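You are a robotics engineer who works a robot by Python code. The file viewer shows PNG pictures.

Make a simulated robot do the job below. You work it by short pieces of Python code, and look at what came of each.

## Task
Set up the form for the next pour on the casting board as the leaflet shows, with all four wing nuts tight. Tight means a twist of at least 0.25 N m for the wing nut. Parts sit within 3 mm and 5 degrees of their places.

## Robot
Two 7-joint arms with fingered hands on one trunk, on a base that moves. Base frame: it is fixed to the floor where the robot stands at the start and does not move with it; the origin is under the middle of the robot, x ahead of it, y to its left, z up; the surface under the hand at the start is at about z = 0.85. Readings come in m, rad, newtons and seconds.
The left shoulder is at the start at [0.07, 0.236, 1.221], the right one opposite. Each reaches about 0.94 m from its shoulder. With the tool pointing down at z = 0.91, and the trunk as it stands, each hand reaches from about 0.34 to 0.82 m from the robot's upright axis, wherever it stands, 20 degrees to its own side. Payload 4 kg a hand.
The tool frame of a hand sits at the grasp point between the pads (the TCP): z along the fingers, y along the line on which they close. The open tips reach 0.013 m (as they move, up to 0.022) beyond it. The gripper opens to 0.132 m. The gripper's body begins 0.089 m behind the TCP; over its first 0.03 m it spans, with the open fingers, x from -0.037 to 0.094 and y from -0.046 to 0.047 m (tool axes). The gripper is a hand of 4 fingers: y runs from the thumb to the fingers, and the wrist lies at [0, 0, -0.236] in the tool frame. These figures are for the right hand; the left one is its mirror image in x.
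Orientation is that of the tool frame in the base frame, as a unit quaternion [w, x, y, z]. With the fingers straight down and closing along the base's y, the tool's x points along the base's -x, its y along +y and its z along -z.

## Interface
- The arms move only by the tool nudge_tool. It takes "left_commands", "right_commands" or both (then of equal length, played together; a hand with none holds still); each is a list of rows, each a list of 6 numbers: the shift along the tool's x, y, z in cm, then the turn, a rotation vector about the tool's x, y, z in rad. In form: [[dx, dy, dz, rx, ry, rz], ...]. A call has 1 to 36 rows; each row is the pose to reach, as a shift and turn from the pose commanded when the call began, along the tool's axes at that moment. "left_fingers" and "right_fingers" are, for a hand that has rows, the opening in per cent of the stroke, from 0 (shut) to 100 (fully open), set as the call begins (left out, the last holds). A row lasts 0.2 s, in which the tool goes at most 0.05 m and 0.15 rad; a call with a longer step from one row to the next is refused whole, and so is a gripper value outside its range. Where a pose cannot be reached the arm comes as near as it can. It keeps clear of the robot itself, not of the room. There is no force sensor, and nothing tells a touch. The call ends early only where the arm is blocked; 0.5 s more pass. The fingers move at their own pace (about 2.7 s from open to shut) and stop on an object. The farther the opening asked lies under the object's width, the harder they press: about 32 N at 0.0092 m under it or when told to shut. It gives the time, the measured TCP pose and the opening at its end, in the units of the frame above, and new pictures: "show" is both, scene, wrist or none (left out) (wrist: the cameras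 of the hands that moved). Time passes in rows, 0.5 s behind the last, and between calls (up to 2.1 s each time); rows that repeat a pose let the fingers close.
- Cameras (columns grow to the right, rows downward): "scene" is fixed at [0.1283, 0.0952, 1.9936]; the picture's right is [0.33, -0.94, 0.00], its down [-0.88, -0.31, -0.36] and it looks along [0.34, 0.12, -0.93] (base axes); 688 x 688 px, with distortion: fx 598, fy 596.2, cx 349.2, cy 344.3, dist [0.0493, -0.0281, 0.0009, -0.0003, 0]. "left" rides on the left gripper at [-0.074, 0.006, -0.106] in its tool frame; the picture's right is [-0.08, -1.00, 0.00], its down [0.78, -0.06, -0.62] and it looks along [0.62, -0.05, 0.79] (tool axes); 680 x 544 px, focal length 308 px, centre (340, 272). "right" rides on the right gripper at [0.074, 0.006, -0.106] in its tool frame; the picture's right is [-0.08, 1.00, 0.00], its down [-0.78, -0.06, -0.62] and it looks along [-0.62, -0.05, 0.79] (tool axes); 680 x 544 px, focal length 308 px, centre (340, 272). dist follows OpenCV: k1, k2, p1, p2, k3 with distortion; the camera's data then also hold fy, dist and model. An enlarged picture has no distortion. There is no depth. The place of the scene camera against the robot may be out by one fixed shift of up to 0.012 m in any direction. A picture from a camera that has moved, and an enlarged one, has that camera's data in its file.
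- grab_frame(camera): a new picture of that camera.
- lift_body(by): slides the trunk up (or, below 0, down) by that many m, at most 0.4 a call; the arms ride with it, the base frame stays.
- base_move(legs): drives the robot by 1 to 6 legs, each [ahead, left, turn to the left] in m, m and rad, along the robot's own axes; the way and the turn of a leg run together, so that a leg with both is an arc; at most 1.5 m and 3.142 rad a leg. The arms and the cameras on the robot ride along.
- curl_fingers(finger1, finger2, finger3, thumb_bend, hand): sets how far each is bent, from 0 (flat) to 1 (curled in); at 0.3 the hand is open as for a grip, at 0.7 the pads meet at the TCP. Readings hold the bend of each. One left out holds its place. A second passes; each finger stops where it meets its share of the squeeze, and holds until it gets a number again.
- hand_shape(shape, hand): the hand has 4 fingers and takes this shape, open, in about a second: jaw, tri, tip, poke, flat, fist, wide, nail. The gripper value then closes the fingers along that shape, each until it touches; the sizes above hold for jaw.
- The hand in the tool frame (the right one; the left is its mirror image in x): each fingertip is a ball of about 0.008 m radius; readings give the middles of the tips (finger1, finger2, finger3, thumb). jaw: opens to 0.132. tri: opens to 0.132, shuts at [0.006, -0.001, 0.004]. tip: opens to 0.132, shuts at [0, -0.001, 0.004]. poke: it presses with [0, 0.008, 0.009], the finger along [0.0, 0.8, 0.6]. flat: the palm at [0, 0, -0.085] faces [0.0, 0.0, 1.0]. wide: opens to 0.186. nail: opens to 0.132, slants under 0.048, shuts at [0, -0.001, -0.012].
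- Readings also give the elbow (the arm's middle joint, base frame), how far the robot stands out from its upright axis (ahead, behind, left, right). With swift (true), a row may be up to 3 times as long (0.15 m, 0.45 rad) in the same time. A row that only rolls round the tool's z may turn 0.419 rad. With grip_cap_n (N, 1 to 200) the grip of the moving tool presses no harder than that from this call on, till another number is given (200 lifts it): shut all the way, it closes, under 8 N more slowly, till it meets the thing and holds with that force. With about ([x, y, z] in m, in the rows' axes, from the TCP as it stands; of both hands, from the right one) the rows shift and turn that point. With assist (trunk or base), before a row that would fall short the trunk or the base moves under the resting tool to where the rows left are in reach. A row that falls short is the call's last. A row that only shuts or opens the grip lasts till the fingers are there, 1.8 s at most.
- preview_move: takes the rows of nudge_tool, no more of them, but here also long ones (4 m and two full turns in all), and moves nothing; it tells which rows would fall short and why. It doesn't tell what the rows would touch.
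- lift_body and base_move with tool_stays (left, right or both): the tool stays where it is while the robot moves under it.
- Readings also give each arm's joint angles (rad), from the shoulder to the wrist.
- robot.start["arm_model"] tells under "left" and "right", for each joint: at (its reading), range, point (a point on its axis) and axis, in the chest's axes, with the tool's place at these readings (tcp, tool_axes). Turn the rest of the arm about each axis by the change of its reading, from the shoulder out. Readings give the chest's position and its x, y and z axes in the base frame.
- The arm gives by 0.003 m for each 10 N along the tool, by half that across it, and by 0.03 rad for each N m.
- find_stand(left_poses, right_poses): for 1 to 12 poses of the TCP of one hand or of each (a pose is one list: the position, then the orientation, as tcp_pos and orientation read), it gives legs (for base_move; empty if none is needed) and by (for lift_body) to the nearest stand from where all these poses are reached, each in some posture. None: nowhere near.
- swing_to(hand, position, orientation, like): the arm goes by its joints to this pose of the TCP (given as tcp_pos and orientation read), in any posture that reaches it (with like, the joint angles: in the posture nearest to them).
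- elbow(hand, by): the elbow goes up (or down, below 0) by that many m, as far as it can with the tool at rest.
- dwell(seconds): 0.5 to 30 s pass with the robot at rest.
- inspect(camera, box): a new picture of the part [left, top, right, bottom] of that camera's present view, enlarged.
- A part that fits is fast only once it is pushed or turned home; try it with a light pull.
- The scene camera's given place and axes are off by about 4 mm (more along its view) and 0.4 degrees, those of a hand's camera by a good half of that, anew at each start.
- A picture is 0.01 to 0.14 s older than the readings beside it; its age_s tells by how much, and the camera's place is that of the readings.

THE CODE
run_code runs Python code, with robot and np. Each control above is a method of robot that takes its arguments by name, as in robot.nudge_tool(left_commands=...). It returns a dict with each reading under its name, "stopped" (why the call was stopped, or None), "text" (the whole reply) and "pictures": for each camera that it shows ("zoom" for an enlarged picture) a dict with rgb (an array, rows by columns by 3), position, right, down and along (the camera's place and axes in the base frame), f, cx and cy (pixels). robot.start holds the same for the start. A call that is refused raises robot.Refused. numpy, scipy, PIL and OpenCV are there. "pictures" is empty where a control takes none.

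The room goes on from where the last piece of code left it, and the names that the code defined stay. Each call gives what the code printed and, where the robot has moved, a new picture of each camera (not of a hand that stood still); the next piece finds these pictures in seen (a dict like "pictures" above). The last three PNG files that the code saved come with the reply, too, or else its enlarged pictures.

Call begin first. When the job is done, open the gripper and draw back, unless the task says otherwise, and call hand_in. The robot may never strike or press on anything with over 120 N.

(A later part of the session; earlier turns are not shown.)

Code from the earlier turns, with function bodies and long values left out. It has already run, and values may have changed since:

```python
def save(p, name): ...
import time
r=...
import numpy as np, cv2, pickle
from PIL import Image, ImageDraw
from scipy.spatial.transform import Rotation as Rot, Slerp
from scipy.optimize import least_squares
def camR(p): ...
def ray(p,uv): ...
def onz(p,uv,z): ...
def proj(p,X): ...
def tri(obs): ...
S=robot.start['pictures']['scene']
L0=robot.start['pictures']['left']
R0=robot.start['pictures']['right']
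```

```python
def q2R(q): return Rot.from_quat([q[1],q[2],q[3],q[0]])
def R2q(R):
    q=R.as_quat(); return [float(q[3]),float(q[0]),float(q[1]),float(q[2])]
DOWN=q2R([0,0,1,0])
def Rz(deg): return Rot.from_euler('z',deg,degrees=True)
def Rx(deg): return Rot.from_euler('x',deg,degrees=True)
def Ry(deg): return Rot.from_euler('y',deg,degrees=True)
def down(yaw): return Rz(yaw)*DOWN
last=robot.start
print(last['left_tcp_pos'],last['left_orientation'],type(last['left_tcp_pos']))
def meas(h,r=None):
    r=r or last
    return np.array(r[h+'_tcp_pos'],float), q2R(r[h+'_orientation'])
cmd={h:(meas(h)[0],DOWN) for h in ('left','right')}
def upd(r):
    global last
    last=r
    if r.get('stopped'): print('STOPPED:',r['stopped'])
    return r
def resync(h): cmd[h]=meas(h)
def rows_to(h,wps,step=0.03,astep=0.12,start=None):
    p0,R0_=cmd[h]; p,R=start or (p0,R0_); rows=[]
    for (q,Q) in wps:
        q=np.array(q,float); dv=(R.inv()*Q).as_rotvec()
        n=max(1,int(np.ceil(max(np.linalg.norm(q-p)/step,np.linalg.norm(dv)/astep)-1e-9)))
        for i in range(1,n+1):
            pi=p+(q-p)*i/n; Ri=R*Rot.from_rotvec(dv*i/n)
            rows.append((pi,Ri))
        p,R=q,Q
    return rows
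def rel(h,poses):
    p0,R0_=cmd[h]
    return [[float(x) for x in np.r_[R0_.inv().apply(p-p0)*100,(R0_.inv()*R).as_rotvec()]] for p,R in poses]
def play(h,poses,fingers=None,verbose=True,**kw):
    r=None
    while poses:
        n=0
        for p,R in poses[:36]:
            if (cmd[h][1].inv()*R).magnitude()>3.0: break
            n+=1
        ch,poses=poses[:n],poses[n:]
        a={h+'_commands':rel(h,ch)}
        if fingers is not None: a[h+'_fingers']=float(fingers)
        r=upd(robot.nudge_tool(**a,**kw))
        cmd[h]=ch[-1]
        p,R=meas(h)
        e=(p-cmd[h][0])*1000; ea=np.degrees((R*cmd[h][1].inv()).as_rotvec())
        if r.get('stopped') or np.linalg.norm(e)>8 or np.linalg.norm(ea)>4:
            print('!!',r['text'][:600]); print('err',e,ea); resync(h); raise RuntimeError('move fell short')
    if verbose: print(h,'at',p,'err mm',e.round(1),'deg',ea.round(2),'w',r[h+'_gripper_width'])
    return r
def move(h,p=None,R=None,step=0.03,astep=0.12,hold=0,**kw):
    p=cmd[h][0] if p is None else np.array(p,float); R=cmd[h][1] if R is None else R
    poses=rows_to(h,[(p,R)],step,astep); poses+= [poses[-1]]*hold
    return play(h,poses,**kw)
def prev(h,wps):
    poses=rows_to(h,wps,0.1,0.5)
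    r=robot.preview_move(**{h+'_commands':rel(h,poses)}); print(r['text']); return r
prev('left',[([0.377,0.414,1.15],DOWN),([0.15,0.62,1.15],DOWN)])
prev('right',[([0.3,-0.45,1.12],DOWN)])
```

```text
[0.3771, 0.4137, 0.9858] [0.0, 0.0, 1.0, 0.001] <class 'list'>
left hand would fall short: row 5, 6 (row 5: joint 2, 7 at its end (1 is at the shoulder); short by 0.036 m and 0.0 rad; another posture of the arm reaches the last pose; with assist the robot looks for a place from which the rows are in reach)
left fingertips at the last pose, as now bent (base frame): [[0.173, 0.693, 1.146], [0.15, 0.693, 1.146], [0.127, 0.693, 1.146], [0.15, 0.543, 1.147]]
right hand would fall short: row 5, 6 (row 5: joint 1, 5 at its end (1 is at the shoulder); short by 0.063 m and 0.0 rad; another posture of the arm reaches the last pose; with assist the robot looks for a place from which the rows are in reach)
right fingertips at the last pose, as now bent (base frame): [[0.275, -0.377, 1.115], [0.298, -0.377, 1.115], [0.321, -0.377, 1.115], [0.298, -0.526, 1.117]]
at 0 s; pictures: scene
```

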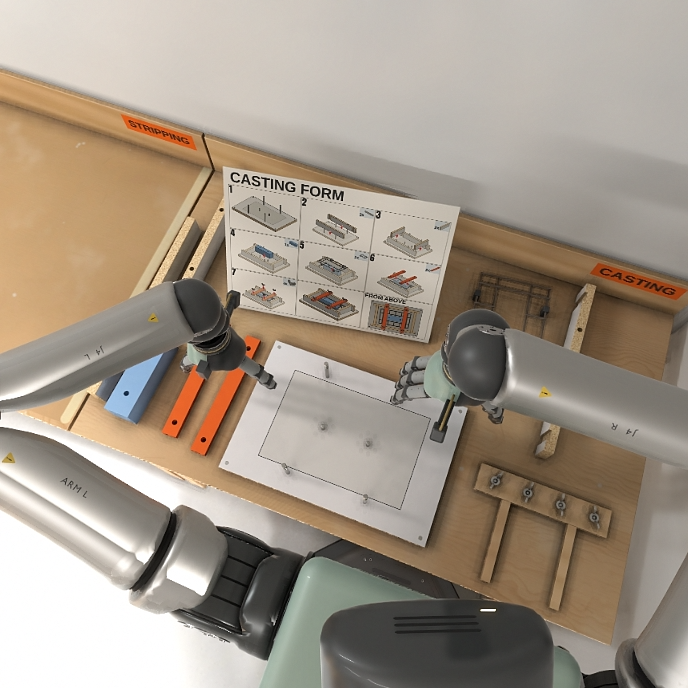

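```python
AM=robot.start['arm_model']
def rodr(a,t):
    K=np.array([[0,-a[2],a[1]],[a[2],0,-a[0]],[-a[1],a[0],0]])
    return np.eye(3)+np.sin(t)*K+(1-np.cos(t))*K@K
AMn={h:dict(at=np.array(AM[h]['at']),rng=np.array(AM[h]['range']),pt=np.array(AM[h]['point']),ax=np.array(AM[h]['axis'])/np.linalg.norm(AM[h]['axis'],axis=1)[:,None],tcp=np.array(AM[h]['tcp']),T=Rot.from_matrix(np.array(AM[h]['tool_axes']).T).as_matrix()) for h in AM}
def fk(h,q):
    m=AMn[h]; R=np.eye(3); t=np.zeros(3); P=[];A=[]
    for i in range(7):
        P.append(R@m['pt'][i]+t); A.append(R@m['ax'][i])
        Ri=rodr(m['ax'][i],q[i]-m['at'][i]); ti=m['pt'][i]-Ri@m['pt'][i]
        t=R@ti+t; R=R@Ri
    return R@m['tcp']+t, R@m['T'], np.array(P), np.array(A)
def chest(r=None):
    r=r or last
    return np.array(r['chest position']), Rot.from_matrix(np.array(r['chest axes']).T).as_matrix()
def ik(h,p,R,q0,ch=None,it=60,center=0.15):
    c,C=ch or chest(); m=AMn[h]
    pt=C.T@(np.array(p)-c); Rt=C.T@R.as_matrix(); q=np.array(q0,float)
    mid=m['rng'].mean(1); half=(m['rng'][:,1]-m['rng'][:,0])/2
    for k in range(it):
        x,X,P,A=fk(h,q)
        e=np.r_[pt-x,0.3*cv2.Rodrigues(Rt@X.T)[0].ravel()]
        J=np.r_[np.cross(A,x-P).T,0.3*A.T]
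        Ji=J.T@np.linalg.inv(J@J.T+1e-4*np.eye(6))
        dq=Ji@e
        if k<it-8:
            u=(q-mid)/half; g=-np.sign(u)*np.abs(u)**5/half
            dq+=(np.eye(7)-Ji@J)@g*center*3
        n=np.abs(dq).max()
        if n>0.4: dq*=0.4/n
        q=np.clip(q+dq,m['rng'][:,0],m['rng'][:,1])
    x,X,P,A=fk(h,q)
    err=np.linalg.norm(np.r_[pt-x,0.3*cv2.Rodrigues(Rt@X.T)[0].ravel()])
    marg=np.minimum(q-m['rng'][:,0],m['rng'][:,1]-q)
    return q,err,marg,C@P[3]+c
def iks(h,p,R,ch=None,n=14,seed=0):
    rs=np.random.RandomState(seed); m=AMn[h]; out=[]
    for i in range(n):
        q0=np.array(last[h+'_joint angles']) if i==0 else rs.uniform(m['rng'][:,0]*0.8,m['rng'][:,1]*0.8)
        q,e,mg,el=ik(h,p,R,q0,ch)
        if e<0.002 and not any(np.abs(q-o[0]).max()<0.3 for o in out): out.append((q,mg.min(),el))
    return sorted(out,key=lambda o:-o[1])
t=time.time()
for dz in (0,0.2):
  ch=(np.array([0,0,1.221+dz]),np.eye(3))
  for h,p in (('left',[0.356,0.183,0.93]),('right',[0.356,0.183,0.93]),('left',[0.65,0.595,0.9]),('right',[0.63,-0.18,0.9])):
    for yaw in (0,90,180,-90):
        o=iks(h,p,down(yaw),ch,n=8)
        print(dz,h,p,yaw,[(a.round(2),round(b,2),c.round(2)) for a,b,c in o[:1]])
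print(time.time()-t)
```

```text
0 left [0.356, 0.183, 0.93] 0 [(array([ 2.1 ,  0.73, -2.11,  2.43, -1.17,  0.13, -1.52]), np.float64(0.08), array([0.31, 0.44, 1.35]))]
0 left [0.356, 0.183, 0.93] 90 [(array([ 2.1 ,  0.73, -2.11,  2.43, -1.17,  0.13,  0.05]), np.float64(0.08), array([0.31, 0.44, 1.35]))]
0 left [0.356, 0.183, 0.93] 180 [(array([ 2.09,  0.73, -2.1 ,  2.43, -1.18,  0.13,  1.62]), np.float64(0.08), array([0.31, 0.44, 1.35]))]
0 left [0.356, 0.183, 0.93] -90 []
0 right [0.356, 0.183, 0.93] 0 [(array([ 1.99, -0.35, -1.87,  1.59, -1.11,  0.39,  1.98]), np.float64(0.05), array([ 0.36, -0.09,  1.34]))]
0 right [0.356, 0.183, 0.93] 90 [(array([ 2.01, -0.36, -1.88,  1.6 , -1.09,  0.4 ,  0.42]), np.float64(0.04), array([ 0.36, -0.09,  1.35]))]
0 right [0.356, 0.183, 0.93] 180 [(array([ 2.01, -0.36, -1.88,  1.6 , -1.08,  0.4 , -1.15]), np.float64(0.04), array([ 0.36, -0.09,  1.35]))]
0 right [0.356, 0.183, 0.93] -90 [(array([ 2.08, -0.38, -1.94,  1.62, -0.98,  0.45, -2.68]), np.float64(0.03), array([ 0.34, -0.08,  1.36]))]
0 left [0.65, 0.595, 0.9] 0 [(array([ 1.16,  0.48,  0.13,  0.46,  0.54, -1.69,  0.55]), np.float64(0.31), array([0.36, 0.4 , 1.13]))]
0 left [0.65, 0.595, 0.9] 90 [(array([ 1.2 ,  0.47,  0.12,  0.4 ,  0.61, -1.66,  2.05]), np.float64(0.35), array([0.36, 0.39, 1.14]))]
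0 left [0.65, 0.595, 0.9] 180 [(array([ 1.15,  0.56,  0.29,  0.44, -0.58, -1.68, -1.62]), np.float64(0.33), array([0.34, 0.43, 1.13]))]
0 left [0.65, 0.595, 0.9] -90 [(array([ 1.14,  0.56,  0.3 ,  0.46, -0.55, -1.69, -0.08]), np.float64(0.32), array([0.34, 0.42, 1.13]))]
0 right [0.63, -0.18, 0.9] 0 [(array([ 1.85,  0.33, -2.17,  1.27, -1.16,  0.4 ,  0.94]), np.float64(0.31), array([ 0.39, -0.33,  1.3 ]))]
0 right [0.63, -0.18, 0.9] 90 [(array([ 1.85,  0.33, -2.17,  1.27, -1.16,  0.4 , -0.63]), np.float64(0.31), array([ 0.39, -0.33,  1.3 ]))]
0 right [0.63, -0.18, 0.9] 180 [(array([ 1.87,  0.32, -2.21,  1.28, -1.13,  0.43, -2.18]), np.float64(0.34), array([ 0.39, -0.32,  1.3 ]))]
0 right [0.63, -0.18, 0.9] -90 [(array([ 1.82,  0.35, -2.11,  1.25, -1.22,  0.36,  2.48]), np.float64(0.25), array([ 0.4 , -0.33,  1.29]))]
0.2 left [0.356, 0.183, 0.93] 0 [(array([ 1.4 ,  0.71, -2.03,  2.11, -1.12, -0.39, -1.81]), np.float64(0.34), array([0.34, 0.44, 1.36]))]
0.2 left [0.356, 0.183, 0.93] 90 [(array([ 1.39,  0.72, -2.02,  2.11, -1.13, -0.39, -0.24]), np.float64(0.33), array([0.34, 0.44, 1.36]))]
0.2 left [0.356, 0.183, 0.93] 180 [(array([ 1.39,  0.72, -2.02,  2.11, -1.14, -0.39,  1.33]), np.float64(0.33), array([0.34, 0.44, 1.36]))]
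0.2 left [0.356, 0.183, 0.93] -90 [(array([ 1.33,  0.74, -1.94,  2.1 , -1.19, -0.41,  2.89]), np.float64(0.12), array([0.33, 0.45, 1.35]))]
0.2 right [0.356, 0.183, 0.93] 0 [(array([ 0.28, -0.28, -1.08,  1.42,  0.46, -1.83, -0.92]), np.float64(0.12), array([ 0.17, -0.11,  1.11]))]
0.2 right [0.356, 0.183, 0.93] 90 [(array([ 0.2 , -0.32, -0.88,  1.44, -0.18, -1.82, -2.05]), np.float64(0.08), array([ 0.15, -0.11,  1.11]))]
0.2 right [0.356, 0.183, 0.93] 180 [(array([ 0.25, -0.29, -1.03,  1.44,  0.3 , -1.82,  2.33]), np.float64(0.12), array([ 0.16, -0.11,  1.11]))]
0.2 right [0.356, 0.183, 0.93] -90 [(array([ 0.21, -0.3 , -0.93,  1.45, -0.01, -1.82,  0.98]), np.float64(0.1), array([ 0.15, -0.11,  1.11]))]
0.2 left [0.65, 0.595, 0.9] 0 []
0.2 left [0.65, 0.595, 0.9] 90 []
0.2 left [0.65, 0.595, 0.9] 180 []
0.2 left [0.65, 0.595, 0.9] -90 []
0.2 right [0.63, -0.18, 0.9] 0 [(array([ 0.64, -0.01,  0.02,  0.95, -0.89, -1.6 , -0.7 ]), np.float64(0.4), array([ 0.3 , -0.24,  1.16]))]
0.2 right [0.63, -0.18, 0.9] 90 [(array([ 0.69,  0.03, -0.01,  0.87, -1.07, -1.54, -2.08]), np.float64(0.39), array([ 0.31, -0.25,  1.17]))]
0.2 right [0.63, -0.18, 0.9] 180 [(array([ 1.4 ,  0.23, -2.08,  0.89, -1.04,  0.2 , -2.39]), np.float64(0.43), array([ 0.4 , -0.29,  1.35]))]
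0.2 right [0.63, -0.18, 0.9] -90 [(array([ 0.62, -0.01,  0.03,  0.98, -0.81, -1.61,  0.8 ]), np.float64(0.39), array([ 0.29, -0.23,  1.16]))]
13.188336372375488
at 0 s; pictures: none, as the robot has not moved
```

```python
def lift(by,**kw):
    b={h:meas(h) for h in cmd}
    r=upd(robot.lift_body(by=by,**kw))
    for h in cmd:
        if kw.get('tool_stays') in (h,'both'): continue
        cmd[h]=(cmd[h][0]+np.array([0,0,by]),cmd[h][1])
    return r
r=lift(0.16); print(r['text'])
prev('left',[([0.2,0.72,1.146],down(45))])
prev('right',[([0.35,-0.45,1.15],down(0))])
```

```text
time: 2.5
left_tcp_pos: [0.3795, 0.4137, 1.1451]
left_orientation: [-0.001, 0.0, 1.0, 0.0]
left_gripper_width: 0.1319
left_shape: jaw
left_bend: [0.3, 0.3, 0.3, 0.3]
left_fingertips: [[-0.0229, 0.0741, 0.0051], [0.0003, 0.0736, 0.0049], [0.0233, 0.0746, 0.0048], [-0.0001, -0.0762, 0.0039]]
left_joint angles: [-0.159, 2.1, 0.094, 2.239, -1.164, 0.349, -2.332]
left_elbow: [0.1283, 0.532, 1.5517]
right_tcp_pos: [0.4099, 0.0461, 1.2743]
right_orientation: [-0.001, 0.0, 1.0, 0.0]
right_gripper_width: 0.1318
right_shape: jaw
right_bend: [0.3, 0.3, 0.3, 0.3]
right_fingertips: [[0.023, 0.0743, 0.0053], [-0.0005, 0.0741, 0.0051], [-0.0229, 0.0738, 0.0048], [0.0004, -0.0746, 0.0038]]
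right_joint angles: [2.257, 0.113, -1.672, 1.805, -1.379, 0.656, 1.721]
right_elbow: [0.3412, -0.243, 1.5978]
trunk travel left (down, up): [-0.86, 0.08]
robot x, y, heading: [-0.0021, -0.0031, 0.004]
stands out: [0.479, 0.288, 0.622, 0.306]
chest position: [0.003, 0.0023, 1.3802]
chest axes: [[1.0, 0.0, -0.003], [0.0, 1.0, -0.002], [0.003, 0.002, 1.0]]
every row is in reach
left fingertips at the last pose, as now bent (base frame): [[0.164, 0.787, 1.142], [0.147, 0.771, 1.142], [0.131, 0.755, 1.142], [0.253, 0.665, 1.143]]
right hand would fall short: row 5, 6 (row 5: joint 3, 5 at its end (1 is at the shoulder); short by 0.003 m and 0.0 rad; another posture of the arm reaches the last pose; with assist the robot looks for a place from which the rows are in reach)
right fingertips at the last pose, as now bent (base frame): [[0.325, -0.377, 1.145], [0.348, -0.377, 1.145], [0.371, -0.377, 1.145], [0.348, -0.526, 1.147]]
at 3 s; pictures: scene, right, left
```

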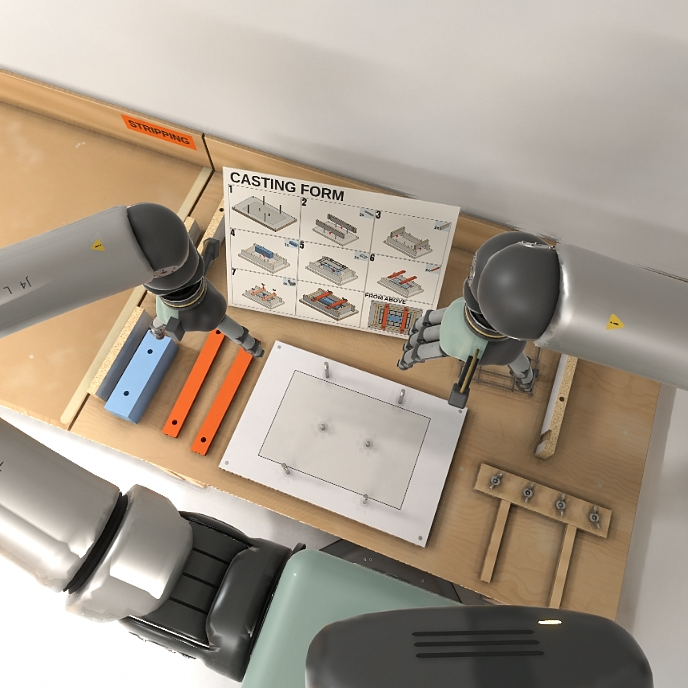

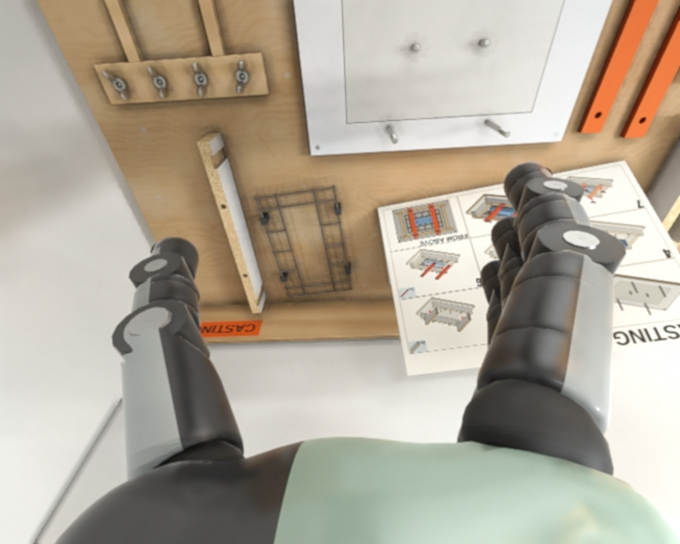

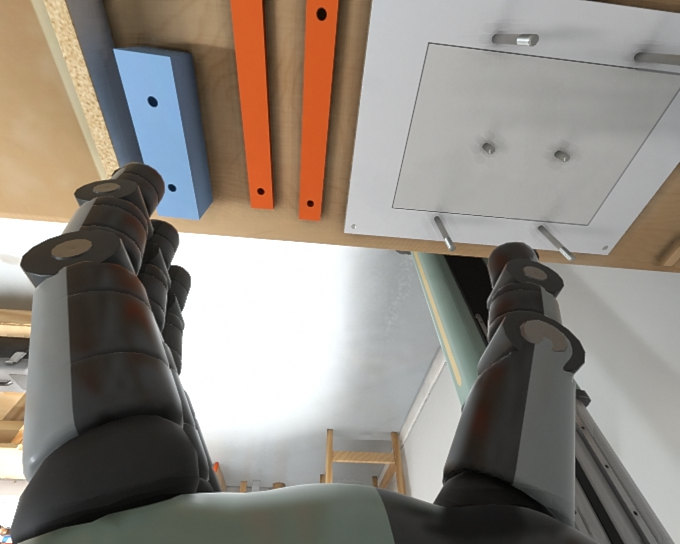

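```python
move('left',[0.2,0.72,1.146],down(45),step=0.04)
move('right',[0.33,-0.42,1.13],down(30),step=0.04)
print(last['text'])
```

```text
left at [0.2013 0.7195 1.1474] err mm [ 1.3 -0.5  1.4] deg [ 0.19 -0.17  0.03] w 0.132
STOPPED: stopped in row 4 (right hand): the arm was blocked; the commanded pose is now the measured one
!! time: 6.2
left_tcp_pos: [0.2031, 0.7186, 1.1477]
left_orientation: [0.001, -0.383, 0.924, 0.001]
left_gripper_width: 0.132
left_shape: jaw
left_bend: [0.3, 0.3, 0.3, 0.3]
left_fingertips: [[-0.0229, 0.0741, 0.0051], [0.0003, 0.0736, 0.0049], [0.0233, 0.0746, 0.0048], [-0.0001, -0.0762, 0.0039]]
left_joint angles: [0.476, 2.238, -1.045, 1.681, -1.044, 0.529, -2.587]
left_elbow: [-0.0044, 0.5233, 1.5597]
right_tcp_pos: [0.3931, -0.0475, 1.246]
right_orientation: [-0.002, -0.053, 0.999, -0.003]
right_gripper_width: 0.1318
right_shape: jaw
right_bend: [0.3, 0.3, 0.3, 0.3]
right_fingertips: [[0.023
err [ 63.1 372.5 116. ] [ -0.3941   0.1333 -23.9262]
Traceback (most recent call last):
  File "code9", line 3, in <module>
    move('right',[0.33,-0.42,1.13],down(30),step=0.04)
    ~~~~^^^^^^^^^^^^^^^^^^^^^^^^^^^^^^^^^^^^^^^^^^^^^^
  File "code6", line 56, in move
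    return play(h,poses,**kw)
  File "code6", line 50, in play
    print('!!',r['text'][:600]); print('err',e,ea); resync(h); raise RuntimeError('move fell short')
                                                               ^^^^^^^^^^^^^^^^^^^^^^^^^^^^^^^^^^^^^
RuntimeError: move fell short
at 6 s; pictures: scene, right, left
```

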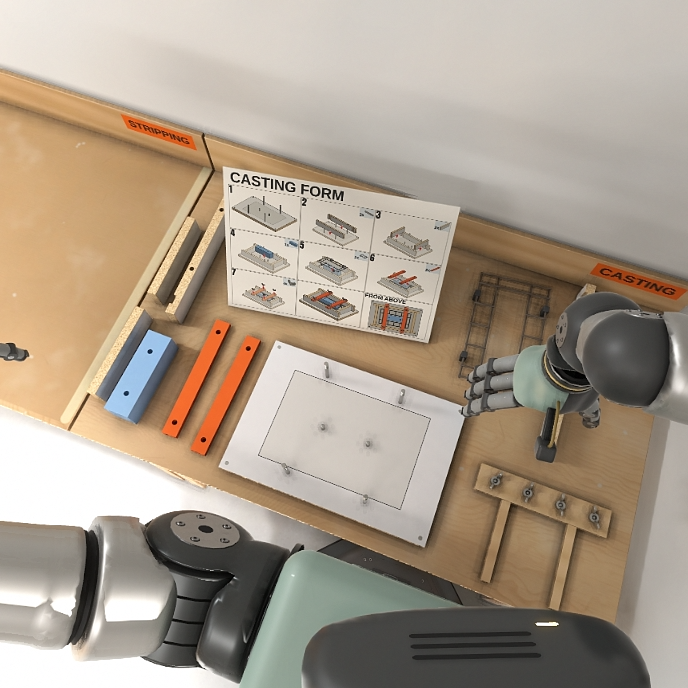

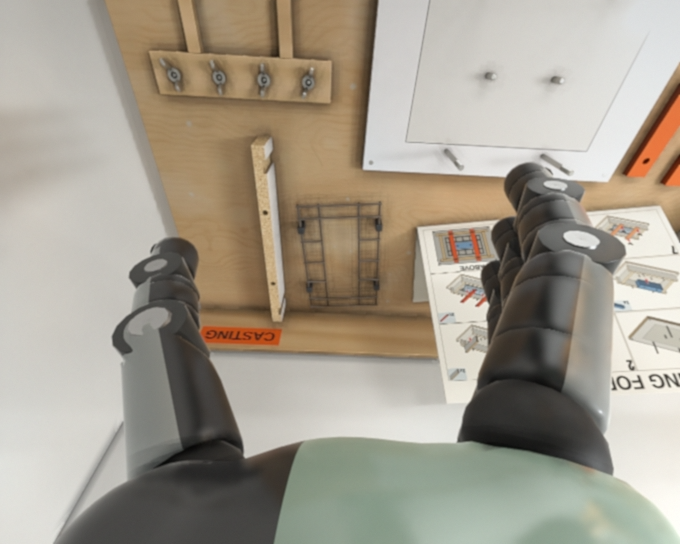

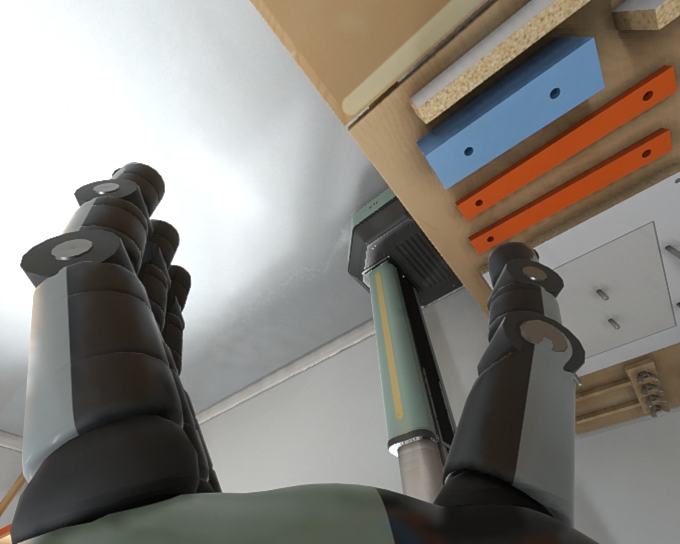

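```python
print(last['text'])
S1=seen['scene']; R1=seen['right']; L1=seen['left']
# floor/wall line in right camera
for p,uv in [(R0,(120,402)),(R0,(37,540)),(R1,(122,424)),(R1,(55,540))]:
    print(onz(p,uv,0.0))
print('left cam floor line',[onz(L1,uv,0.0) for uv in [(200,420),(370,335),(460,290)]])
r=robot.inspect(camera='scene',box=[500,250,688,688]); Image.fromarray(r['pictures']['zoom']['rgb']).save('a.png')
```

```text
time: 6.2
left_tcp_pos: [0.2031, 0.7186, 1.1477]
left_orientation: [0.001, -0.383, 0.924, 0.001]
left_gripper_width: 0.132
left_shape: jaw
left_bend: [0.3, 0.3, 0.3, 0.3]
left_fingertips: [[-0.0229, 0.0741, 0.0051], [0.0003, 0.0736, 0.0049], [0.0233, 0.0746, 0.0048], [-0.0001, -0.0762, 0.0039]]
left_joint angles: [0.476, 2.238, -1.045, 1.681, -1.044, 0.529, -2.587]
left_elbow: [-0.0044, 0.5233, 1.5597]
right_tcp_pos: [0.3931, -0.0475, 1.246]
right_orientation: [-0.002, -0.053, 0.999, -0.003]
right_gripper_width: 0.1318
right_shape: jaw
right_bend: [0.3, 0.3, 0.3, 0.3]
right_fingertips: [[0.023, 0.0743, 0.0053], [-0.0005, 0.0741, 0.0051], [-0.0229, 0.0738, 0.0048], [0.0004, -0.0746, 0.0038]]
right_joint angles: [2.335, 0.368, -1.815, 2.115, -1.225, 0.628, 1.663]
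right_elbow: [0.3159, -0.3299, 1.606]
right joints allow a turn about the tool's z of: [1.222, -4.887]
trunk travel left (down, up): [-0.86, 0.08]
robot x, y, heading: [-0.0021, -0.0031, 0.004]
stands out: [0.442, 0.288, 0.802, 0.395]
chest position: [0.0029, 0.0051, 1.3804]
chest axes: [[1.0, -0.0001, -0.0021], [0.0001, 1.0, -0.0027], [0.0021, 0.0027, 1.0]]
stopped in row 4 (right hand): the arm was blocked; the commanded pose is now the measured one
[ 2.4066 -1.7824  0.    ]
[ 6.363  -5.2985  0.    ]
[ 3.1954 -1.9749  0.    ]
[ 7.5486 -4.9216  0.    ]
left cam floor line [array([-2.2893, -0.4036,  0.    ]), array([-0.5675, -0.4672,  0.    ]), array([ 0.0273, -0.4892,  0.    ])]
at 6 s; pictures: a.png
```

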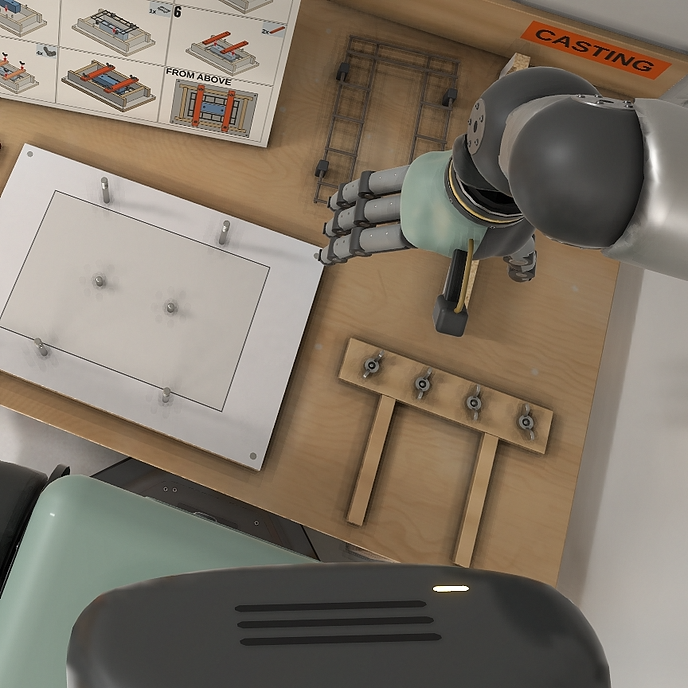

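```python
def base(legs,**kw):
    r=upd(robot.base_move(legs=legs,**kw))
    for h in cmd:
        if kw.get('tool_stays') in (h,'both'): continue
        resync(h)
    print('base',r['robot x, y, heading'],'out',r['stands out'])
    return r
r=base([[-0.12,0.22,0]]); print(r['text'])
r=robot.preview_move(right_commands=[[0,0,1,0,0,0]]); print(r.keys())
```

```text
base [-0.1196, 0.221, 0.002] out [0.442, 0.288, 0.803, 0.393]
time: 8.7
left_tcp_pos: [0.0828, 0.9393, 1.1476]
left_orientation: [0.001, -0.383, 0.924, 0.0]
left_gripper_width: 0.132
left_shape: jaw
left_bend: [0.3, 0.3, 0.3, 0.3]
left_fingertips: [[-0.0229, 0.0741, 0.0051], [0.0003, 0.0736, 0.0049], [0.0233, 0.0746, 0.0048], [-0.0001, -0.0762, 0.0039]]
left_joint angles: [0.475, 2.236, -1.045, 1.677, -1.044, 0.529, -2.588]
left_elbow: [-0.1247, 0.7434, 1.5584]
right_tcp_pos: [0.2717, 0.1759, 1.2471]
right_orientation: [-0.001, -0.053, 0.999, -0.003]
right_gripper_width: 0.1318
right_shape: jaw
right_bend: [0.3, 0.3, 0.3, 0.3]
right_fingertips: [[0.023, 0.0743, 0.0053], [-0.0005, 0.0741, 0.0051], [-0.0229, 0.0738, 0.0048], [0.0004, -0.0746, 0.0038]]
right_joint angles: [2.335, 0.365, -1.815, 2.112, -1.225, 0.628, 1.663]
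right_elbow: [0.1994, -0.1123, 1.607]
trunk travel left (down, up): [-0.86, 0.08]
robot x, y, heading: [-0.1196, 0.221, 0.002]
stands out: [0.442, 0.288, 0.803, 0.393]
chest position: [-0.1173, 0.2247, 1.3796]
chest axes: [[1.0, -0.0006, -0.0014], [0.0006, 1.0, -0.0034], [0.0014, 0.0034, 1.0]]
dict_keys(['stopped', 'text', 'every row is in reach', 'right fingertips at the last pose, as now bent (base frame)', 'pictures'])
at 9 s; pictures: scene, right, left
```

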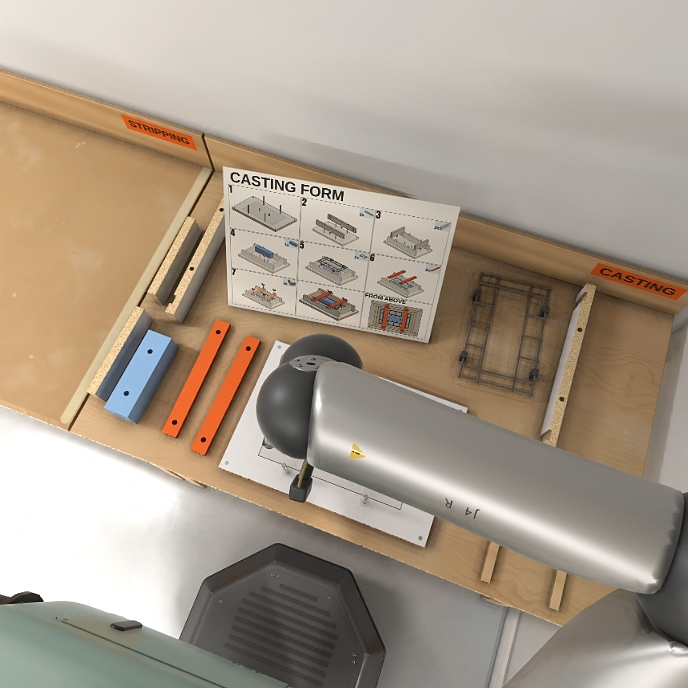

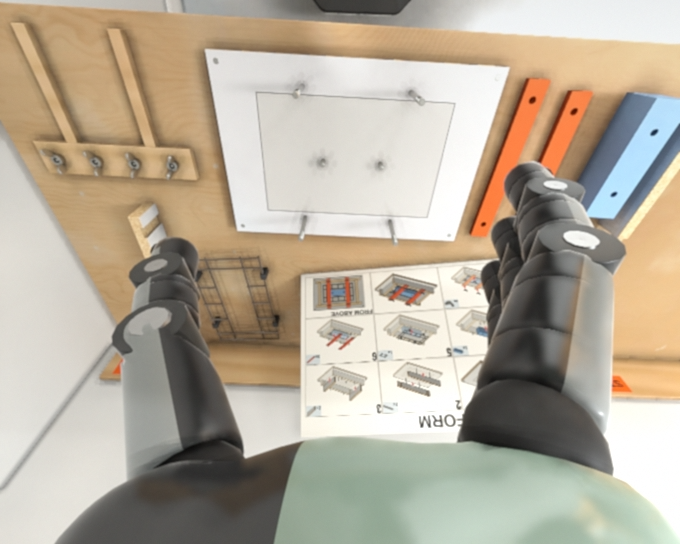

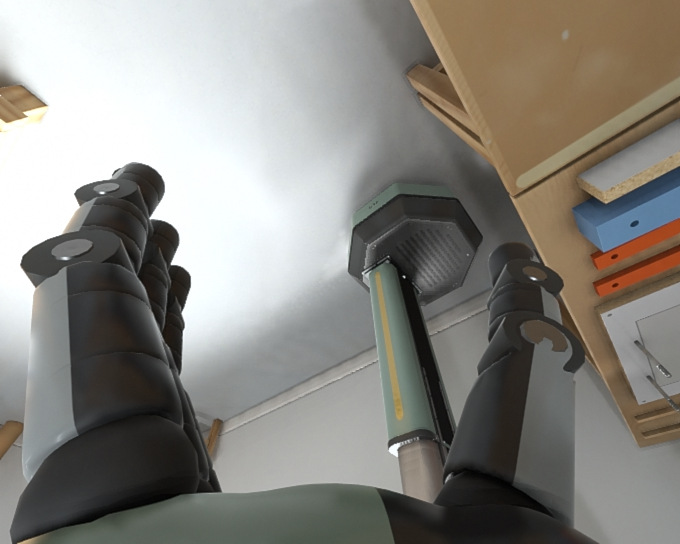

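```python
R2=seen['right']; S2=seen['scene']
print('leaf TR',tri([(S,(460,207)),(R1,(447,404))]))
print('leaf TR',tri([(S,(460,207)),(R2,(301,437))]))
print('leaf BR',tri([(S,(429,343)),(R2,(301,274))]))
DIM={'scene':(688,688),'left':(680,544),'right':(680,544)}
def zoom(cam,c,size):
    W,H=DIM[cam]; s=min(size,W,H)/2
    u=min(max(c[0],s),W-s); v=min(max(c[1],s),H-s)
    b=[int(round(u-s)),int(round(v-s))]; b+= [b[0]+int(2*s),b[1]+int(2*s)]
    p=robot.inspect(camera=cam,box=b)['pictures']['zoom']; p['cam']=cam
    return p
def show(p,name,scale=None,marks=None):
    im=Image.fromarray(p['rgb'] if isinstance(p,dict) else p)
    sc=scale or 1
    if sc!=1: im=im.resize((int(im.width*sc),int(im.height*sc)),Image.LANCZOS)
    if marks is not None:
        d=ImageDraw.Draw(im)
        for u,v in marks:
            u*=sc; v*=sc
            d.line([u-6,v,u+6,v],fill=(255,0,0)); d.line([u,v-6,u,v+6],fill=(255,0,0))
    im.save(name)
t=time.time()
z=zoom('right',(260,100),113); show(z,'a.png'); print({k:(v if k!='rgb' else v.shape) for k,v in z.items()})
z=zoom('right',(355,145),320); show(z,'b.png')
z=zoom('right',(410,200),113); show(z,'c.png')
print(time.time()-t)
print({k:(v if k!='rgb' else v.shape) for k,v in R2.items()})
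p,R=meas('right'); print(R.inv().apply(R2['position']-p), R.inv().apply(camR(R2)))
```

```text
leaf TR (array([0.7428, 0.1148, 1.1202]), array([0.0053, 0.0053]))
leaf TR (array([0.7552, 0.1153, 1.1098]), array([0.0046, 0.0046]))
leaf BR (array([0.6074, 0.0925, 0.8395]), array([0.0059, 0.0059]))
{'position': array([0.1997, 0.1738, 1.3542]), 'right': array([-0.0282,  0.9996, -0.0078]), 'down': array([0.7876, 0.027 , 0.6156]), 'along': array([ 0.6155,  0.0112, -0.788 ]), 'f': 1480.5, 'cx': 722.7, 'cy': 1097.6, 'age_s': 0.02, 'rgb': (544, 680, 3), 'cam': 'right'}
3.2580411434173584
{'position': array([0.1997, 0.1738, 1.3542]), 'right': array([-0.0282,  0.9996, -0.0078]), 'down': array([0.7876, 0.027 , 0.6156]), 'along': array([ 0.6155,  0.0112, -0.788 ]), 'f': 307.5, 'cx': 340.0, 'cy': 272.0, 'age_s': 0.02, 'rgb': (544, 680, 3)}
[ 0.0721  0.0049 -0.107 ] [[-0.0777  0.997   0.0018]
 [-0.7846 -0.0601 -0.6171]
 [-0.6151 -0.0494  0.7869]]
at 9 s; pictures: a.png, b.png, c.png
```

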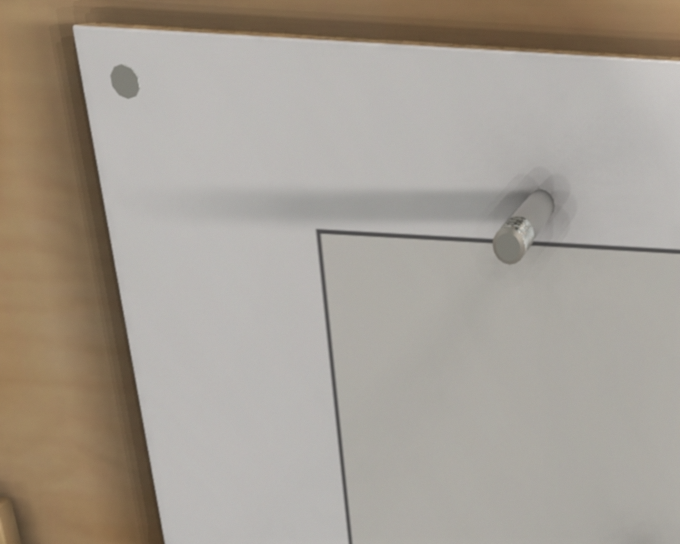

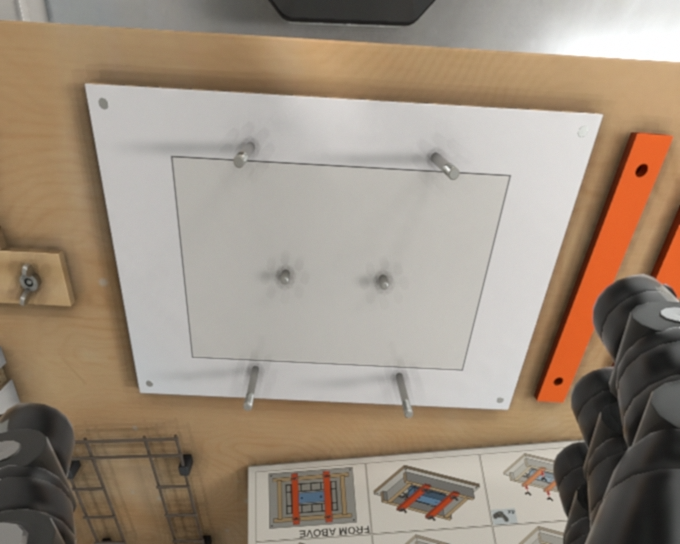

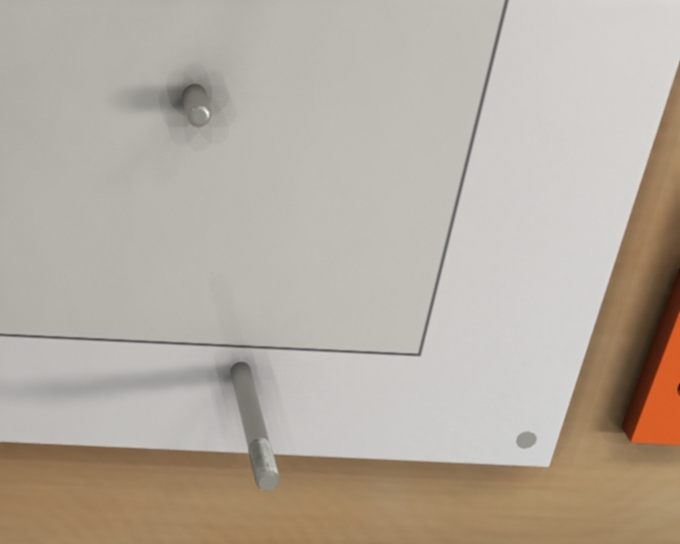

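```python
from scipy import ndimage as ndi
PIX=0.5   # continuous coords: pixel i has its centre at i+PIX
def gray(p): 
    if 'g' not in p: p['g']=p['rgb'].astype(np.float32).mean(2)
    return p['g']
def sample(p,X,color=False):
    sh=X.shape[:-1]; uv=(proj(p,X.reshape(-1,3))-PIX).astype(np.float32).reshape(sh+(2,))
    if uv.ndim==2: uv=uv[None]
    src=p['rgb'] if color else gray(p)
    o=cv2.remap(src,uv[...,0],uv[...,1],cv2.INTER_CUBIC if color else cv2.INTER_LINEAR,borderMode=cv2.BORDER_CONSTANT,borderValue=(0 if color else np.nan))
    return o.reshape(sh+((3,) if color else ()))
def patch(p,c,e1,e2,h1,h2,res,color=False):
    a=np.arange(-h1,h1+res/2,res); b=np.arange(-h2,h2+res/2,res)
    X=np.array(c)+a[:,None,None]*np.array(e1)+b[None,:,None]*np.array(e2)
    return sample(p,X,color),a,b
for n,(us,ur) in {'NR':((402,509.5),(256,92)),'NL':((258.5,455.5),(455,103)),'FL':((295,370.5),(427,217)),'FR':((430.5,419),(267,210))}.items():
    print(n,tri([(S1,us),(R2,ur)]), onz(S1,us,0.865), onz(R2,ur,0.865))
for n,(us,ur) in {'NR':((420,538),(216,61)),'NL':((227,463),(497,78)),'FL':((279,347),(449,235)),'FR':((460,412),(242.5,226))}.items():
    print(n,tri([(S1,us),(R2,ur)]), onz(S1,us,0.865), onz(R2,ur,0.865))
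```

```text
NR (array([0.2763, 0.0381, 0.7948]), array([0.0025, 0.0025])) [0.2653 0.0412 0.865 ] [0.2689 0.0553 0.865 ]
NL (array([0.2619, 0.3102, 0.9389]), array([0.0012, 0.0012])) [0.27   0.3255 0.865 ] [0.2743 0.3342 0.865 ]
FL (array([0.4413, 0.3196, 0.8909]), array([0.0033, 0.0033])) [0.4501 0.3218 0.865 ] [0.4533 0.3309 0.865 ]
FR (array([0.4511, 0.0428, 0.8531]), array([0.005, 0.005])) [0.4443 0.0398 0.865 ] [0.4487 0.0494 0.865 ]
NR (array([ 0.2356, -0.008 ,  0.8187]), array([0.0024, 0.0024])) [ 0.229  -0.0038  0.865 ] [0.2347 0.0075 0.865 ]
NL (array([0.2368, 0.3664, 0.903 ]), array([0.0027, 0.0027])) [0.2378 0.3756 0.865 ] [0.2429 0.3829 0.865 ]
FL (array([0.4785, 0.368 , 0.8846]), array([0.0029, 0.0029])) [0.4863 0.3704 0.865 ] [0.4886 0.3787 0.865 ]
FR (array([ 0.4846, -0.007 ,  0.8529]), array([0.0059, 0.0059])) [ 0.4765 -0.01    0.865 ] [0.4821 0.0011 0.865 ]
at 9 s; pictures: none, as the robot has not moved
```

```python
BD=dict(c=np.array([0.361,0.1925,0.865]),yaw=-1.2)
def B2W(P): return Rz(BD['yaw']).apply(np.array(P,float))+BD['c']
def W2B(X): return Rz(-BD['yaw']).apply(np.array(X,float)-BD['c'])
def bax(): M=Rz(BD['yaw']).as_matrix(); return M[:,0],M[:,1],M[:,2]
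FE={}
for n,(a,b) in dict(NR=(-1,-1),NL=(-1,1),FL=(1,1),FR=(1,-1)).items():
    FE['C'+n]=np.array([a*0.09,b*0.14,0]); FE['D'+n]=np.array([a*0.124,b*0.189,0])
def ridge(prof,x,w):
    # centre of a dark ridge in profile
    i=np.argmin(ndi.gaussian_filter1d(prof,2)); n=int(w/(x[1]-x[0]))
    if i-n<0 or i+n>=len(x): return None
    s=prof[i-n:i+n+1]; bg=np.linspace(s[:3].mean(),s[-3:].mean(),len(s)); d=1-s/bg
    if d.max()<0.12: return None
    d=np.clip(d-0.3*d.max(),0,None)
    return (d*x[i-n:i+n+1]).sum()/d.sum()
def det_corner(p,name,Xp,rng=0.010):
    ex,ey,_=bax(); sx,sy=-np.sign(FE[name][:2]); e1,e2=ex*sx,ey*sy; res=0.0002
    g,a,b=patch(p,Xp,e1,e2,rng+0.022,rng+0.022,res)
    g0=np.nan_to_num(g,nan=np.nanmedian(g))
    d=np.clip(1-ndi.gaussian_filter(g0,1.5)/np.maximum(ndi.grey_closing(ndi.gaussian_filter(g0,1.5),size=(19,19)),1),0,0.5)
    n=int(0.016/res)
    A=ndi.uniform_filter1d(d,n,axis=0,origin=-(n//2)); Bb=ndi.uniform_filter1d(d,n,axis=1,origin=-(n//2))
    sc=np.minimum(A,Bb); sc[np.abs(a)>rng]=0; sc[:,np.abs(b)>rng]=0
    i,j=np.unravel_index(np.argmax(sc),sc.shape)
    if sc[i,j]<0.08: return None
    X=Xp+a[i]*e1+b[j]*e2
    g,a,b=patch(p,X,e1,e2,0.02,0.02,0.0001)
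    ls=[]
    for G in (g,g.T):
        pts=[]
        for s in np.arange(0.004,0.019,0.002):
            k=np.abs(a-s)<0.001; m=np.abs(b)<0.0045
            pr=G[k][:,m].mean(0)
            if np.isnan(pr).any(): continue
            r_=ridge(pr,b[m],0.0028)
            if r_ is not None: pts.append((s,r_))
        if len(pts)<5: return None
        pts=np.array(pts); f=np.polyfit(pts[:,0],pts[:,1],1)
        if np.std(np.polyval(f,pts[:,0])-pts[:,1])>0.00012: return None
        ls.append(f)
    X=X+ls[1][1]*e1+ls[0][1]*e2
    return proj(p,X)[0]
def det_disc(p,Xp,rad,rng=0.009,mincon=0.1,dbg=False):
    ex,ey,_=bax(); res=0.0001
    g,a,b=patch(p,Xp,ex,ey,rng+rad*1.8,rng+rad*1.8,res*2)
    if np.isnan(g).all(): return None
    g0=np.log(np.nan_to_num(g,nan=np.nanmedian(g))+5)
    n=int(rad*1.6/(2*res)); yy,xx=np.mgrid[-n:n+1,-n:n+1]; rr=np.hypot(xx,yy)*2*res
    kin=(rr<rad*0.85).astype(np.float32); kin/=kin.sum(); ko=((rr>rad*1.15)&(rr<rad*1.6)).astype(np.float32); ko/=ko.sum()
    mo=cv2.filter2D(g0,-1,ko); vo=np.sqrt(np.clip(cv2.filter2D(g0*g0,-1,ko)-mo*mo,0,None))
    sc=mo-cv2.filter2D(g0,-1,kin)-1.5*vo; sc[np.abs(a)>rng]=-9; sc[:,np.abs(b)>rng]=-9
    i,j=np.unravel_index(np.argmax(sc),sc.shape)
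    if sc[i,j]<mincon: return None
    X=Xp+a[i]*ex+b[j]*ey
    return fit_circle(p,X,rad,dbg=dbg)
def fit_circle(p,X,rad,sign=1,dbg=False,win=0.35,tol=0.00015):
    ex,ey,_=bax()
    for it in range(2):
        th=np.linspace(0,2*np.pi,48,endpoint=False); rs=np.linspace(rad*(1-win)-0.0004,rad*(1+win)+0.0004,70)
        dirs=np.cos(th)[:,None]*ex+np.sin(th)[:,None]*ey
        g=sample(p,X+dirs[:,None,:]*rs[None,:,None])
        if np.isnan(g).any(): return None
        d=sign*ndi.gaussian_filter1d(g,3,axis=1,order=1,mode='nearest'); d=np.clip(d-0.5*d.max(1,keepdims=True),0,None)+1e-9
        re=(d*rs).sum(1)/d.sum(1); P=np.c_[re*np.cos(th),re*np.sin(th)]
        s=least_squares(lambda v:np.hypot(*(P-v[:2]).T)-v[2],[0,0,rad],loss='soft_l1',f_scale=0.00008,x_scale=1e-3)
        X=X+s.x[0]*ex+s.x[1]*ey
    sd=np.median(np.abs(s.fun))*1.5
    if dbg: print('  circle r %.2f sd %.3f'%(s.x[2]*1e3,sd*1e3))
    if sd>tol: return None
    return proj(p,X)[0]
def nrm(p,uv):
    d=camR(p)@ray(p,uv)[1]; return d[:2]/d[2]
def geo(p): return {k:v for k,v in p.items() if k not in('rgb','g')}
def collect(cam,off=np.zeros(3),names=None,fix=lambda p:p,rng=0.010,dbg=False):
    F=robot.grab_frame(camera=cam)['pictures'][cam]; F['cam']=cam; W,H=DIM[cam]; obs={}
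    for n in names or FE:
        X=B2W(FE[n])+off; Ff=fix(F)
        if (X-Ff['position'])@Ff['along']<0.05: continue
        uv=proj(Ff,X)[0]
        if not(6<uv[0]<W-6 and 6<uv[1]<H-6): continue
        dist=(X-Ff['position'])@Ff['along']
        z=fix(zoom(cam,uv,max(92,F['f']*0.06/dist)))
        try: u=det_corner(z,n,X,rng) if n[0]=='C' else det_disc(z,X,0.004,rng,dbg=dbg)
        except Exception as e: u=None
        if u is not None:
            obs[n]=nrm(z,u)
            if dbg: print(n,(W2B(onz(z,u,BD['c'][2]))*1000).round(2))
    return dict(cam=cam,F=F,obs=obs,read=last)
v=collect('right',dbg=True)
v2=collect('scene',off=np.array([-0.004,-0.0095,0]),dbg=True)
show(v['F'],'a.png')
```

```text
CNR [ -89.1  -139.12    0.  ]
  circle r 3.77 sd 0.091
DNR [-122.37 -187.83    0.  ]
CNL [-89.29 140.17   0.  ]
CFL [ 90.79 140.59   0.  ]
  circle r 3.82 sd 0.130
DFL [124.5  189.45   0.  ]
CFR [  90.83 -139.14    0.  ]
  circle r 3.79 sd 0.081
DFR [ 124.48 -187.96    0.  ]
CNR [ -94.   -150.23    0.  ]
  circle r 3.83 sd 0.087
DNR [-127.76 -199.55    0.  ]
CNL [-93.57 131.8    0.  ]
  circle r 3.83 sd 0.101
DNL [-126.98  181.07    0.  ]
  circle r 3.87 sd 0.110
DFL [121.36 180.07   0.  ]
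at 9 s; pictures: a.png
```

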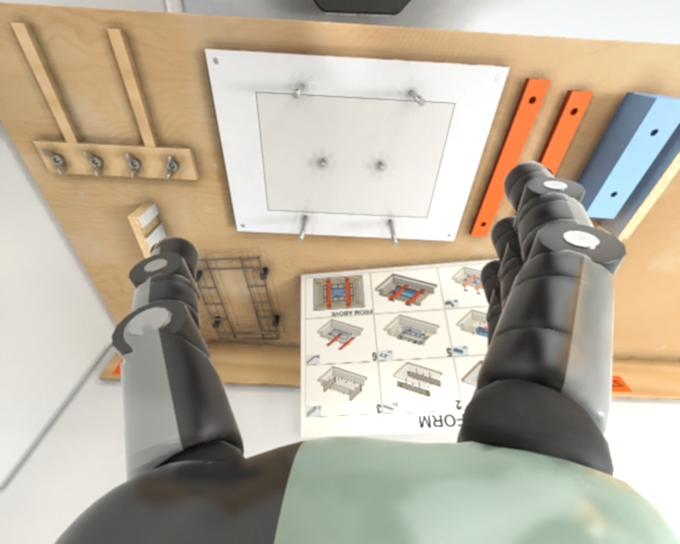

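```python
VIEWS=[v]
def look(h,p,R,**kw):
    r=move(h,p,R,step=0.04,astep=0.14,hold=2,show='wrist')
    P=r['pictures'][h]; a,A=meas(h)
    print('  mount',A.inv().apply(P['position']-a))
    v=collect(h,**kw); v['P0']=geo(P); VIEWS.append(v)
    print('  seen',list(v['obs']),'dpos',(v['F']['position']-P['position'])*1000, 'q',last[h+'_joint angles'])
    return v
for p,yaw in [((0.30,0.15,1.12),0),((0.33,0.19,1.02),0),((0.36,0.22,1.07),-45),((0.36,0.12,1.03),50),((0.36,0.12,1.08),90),((0.40,0.16,1.10),170)]:
    look('right',p,down(yaw))
```

```text
right at [0.3002 0.1469 1.12  ] err mm [ 0.2 -3.1  0. ] deg [ 0.23 -0.11 -0.23] w 0.1318
  mount [ 0.0745  0.0073 -0.1055]
  seen ['CNR', 'DNR', 'CNL', 'CFL', 'CFR', 'DFR'] dpos [0. 0. 0.] q [2.089, 0.387, -1.986, 2.133, -1.14, 0.295, 1.712]
right at [0.3275 0.1857 1.0201] err mm [-2.5 -4.3  0.1] deg [ 0.11 -0.11 -0.34] w 0.1318
  mount [ 0.0743  0.0067 -0.1074]
  seen ['CNR', 'DNR', 'CNL', 'CFL', 'CFR'] dpos [0. 0. 0.] q [1.888, 0.211, -2.103, 1.916, -1.031, 0.141, 1.662]
right at [0.3592 0.2169 1.0721] err mm [-0.8 -3.1  2.1] deg [ 0.17 -0.19 -0.18] w 0.1318
  mount [ 0.0745  0.0072 -0.1062]
  seen ['CNR', 'DNR', 'CFL', 'DFL', 'CFR', 'DFR'] dpos [0. 0. 0.] q [1.885, 0.178, -1.946, 1.77, -1.196, 0.236, 2.367]
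right at [0.3593 0.1175 1.0306] err mm [-0.7 -2.5  0.6] deg [-0.1  -0.05 -0.1 ] w 0.1318
  mount [ 0.0726  0.0057 -0.1061]
  seen ['CFL', 'DFL', 'CFR', 'DFR'] dpos [0. 0. 0.] q [1.972, 0.346, -2.224, 1.922, -0.974, 0.188, 0.637]
right at [0.3583 0.1189 1.0824] err mm [-1.7 -1.1  2.4] deg [ 0.08  0.08 -0.16] w 0.1318
  mount [ 0.0743  0.0034 -0.1057]
  seen ['CNR', 'CNL', 'CFL', 'CFR'] dpos [0. 0. 0.] q [2.096, 0.36, -2.208, 1.957, -0.99, 0.302, -0.044]
right at [0.3997 0.1572 1.0991] err mm [-0.3 -2.8 -0.9] deg [0.12 0.1  0.02] w 0.1318
  mount [ 0.075   0.0054 -0.1071]
  seen ['CNR', 'CNL', 'CFL', 'CFR'] dpos [0. 0. 0.] q [2.129, 0.206, -2.246, 1.77, -0.932, 0.433, -1.45]
at 21 s; pictures: scene, right, 096_zoom.png, 097_zoom.png, 098_zoom.png
```

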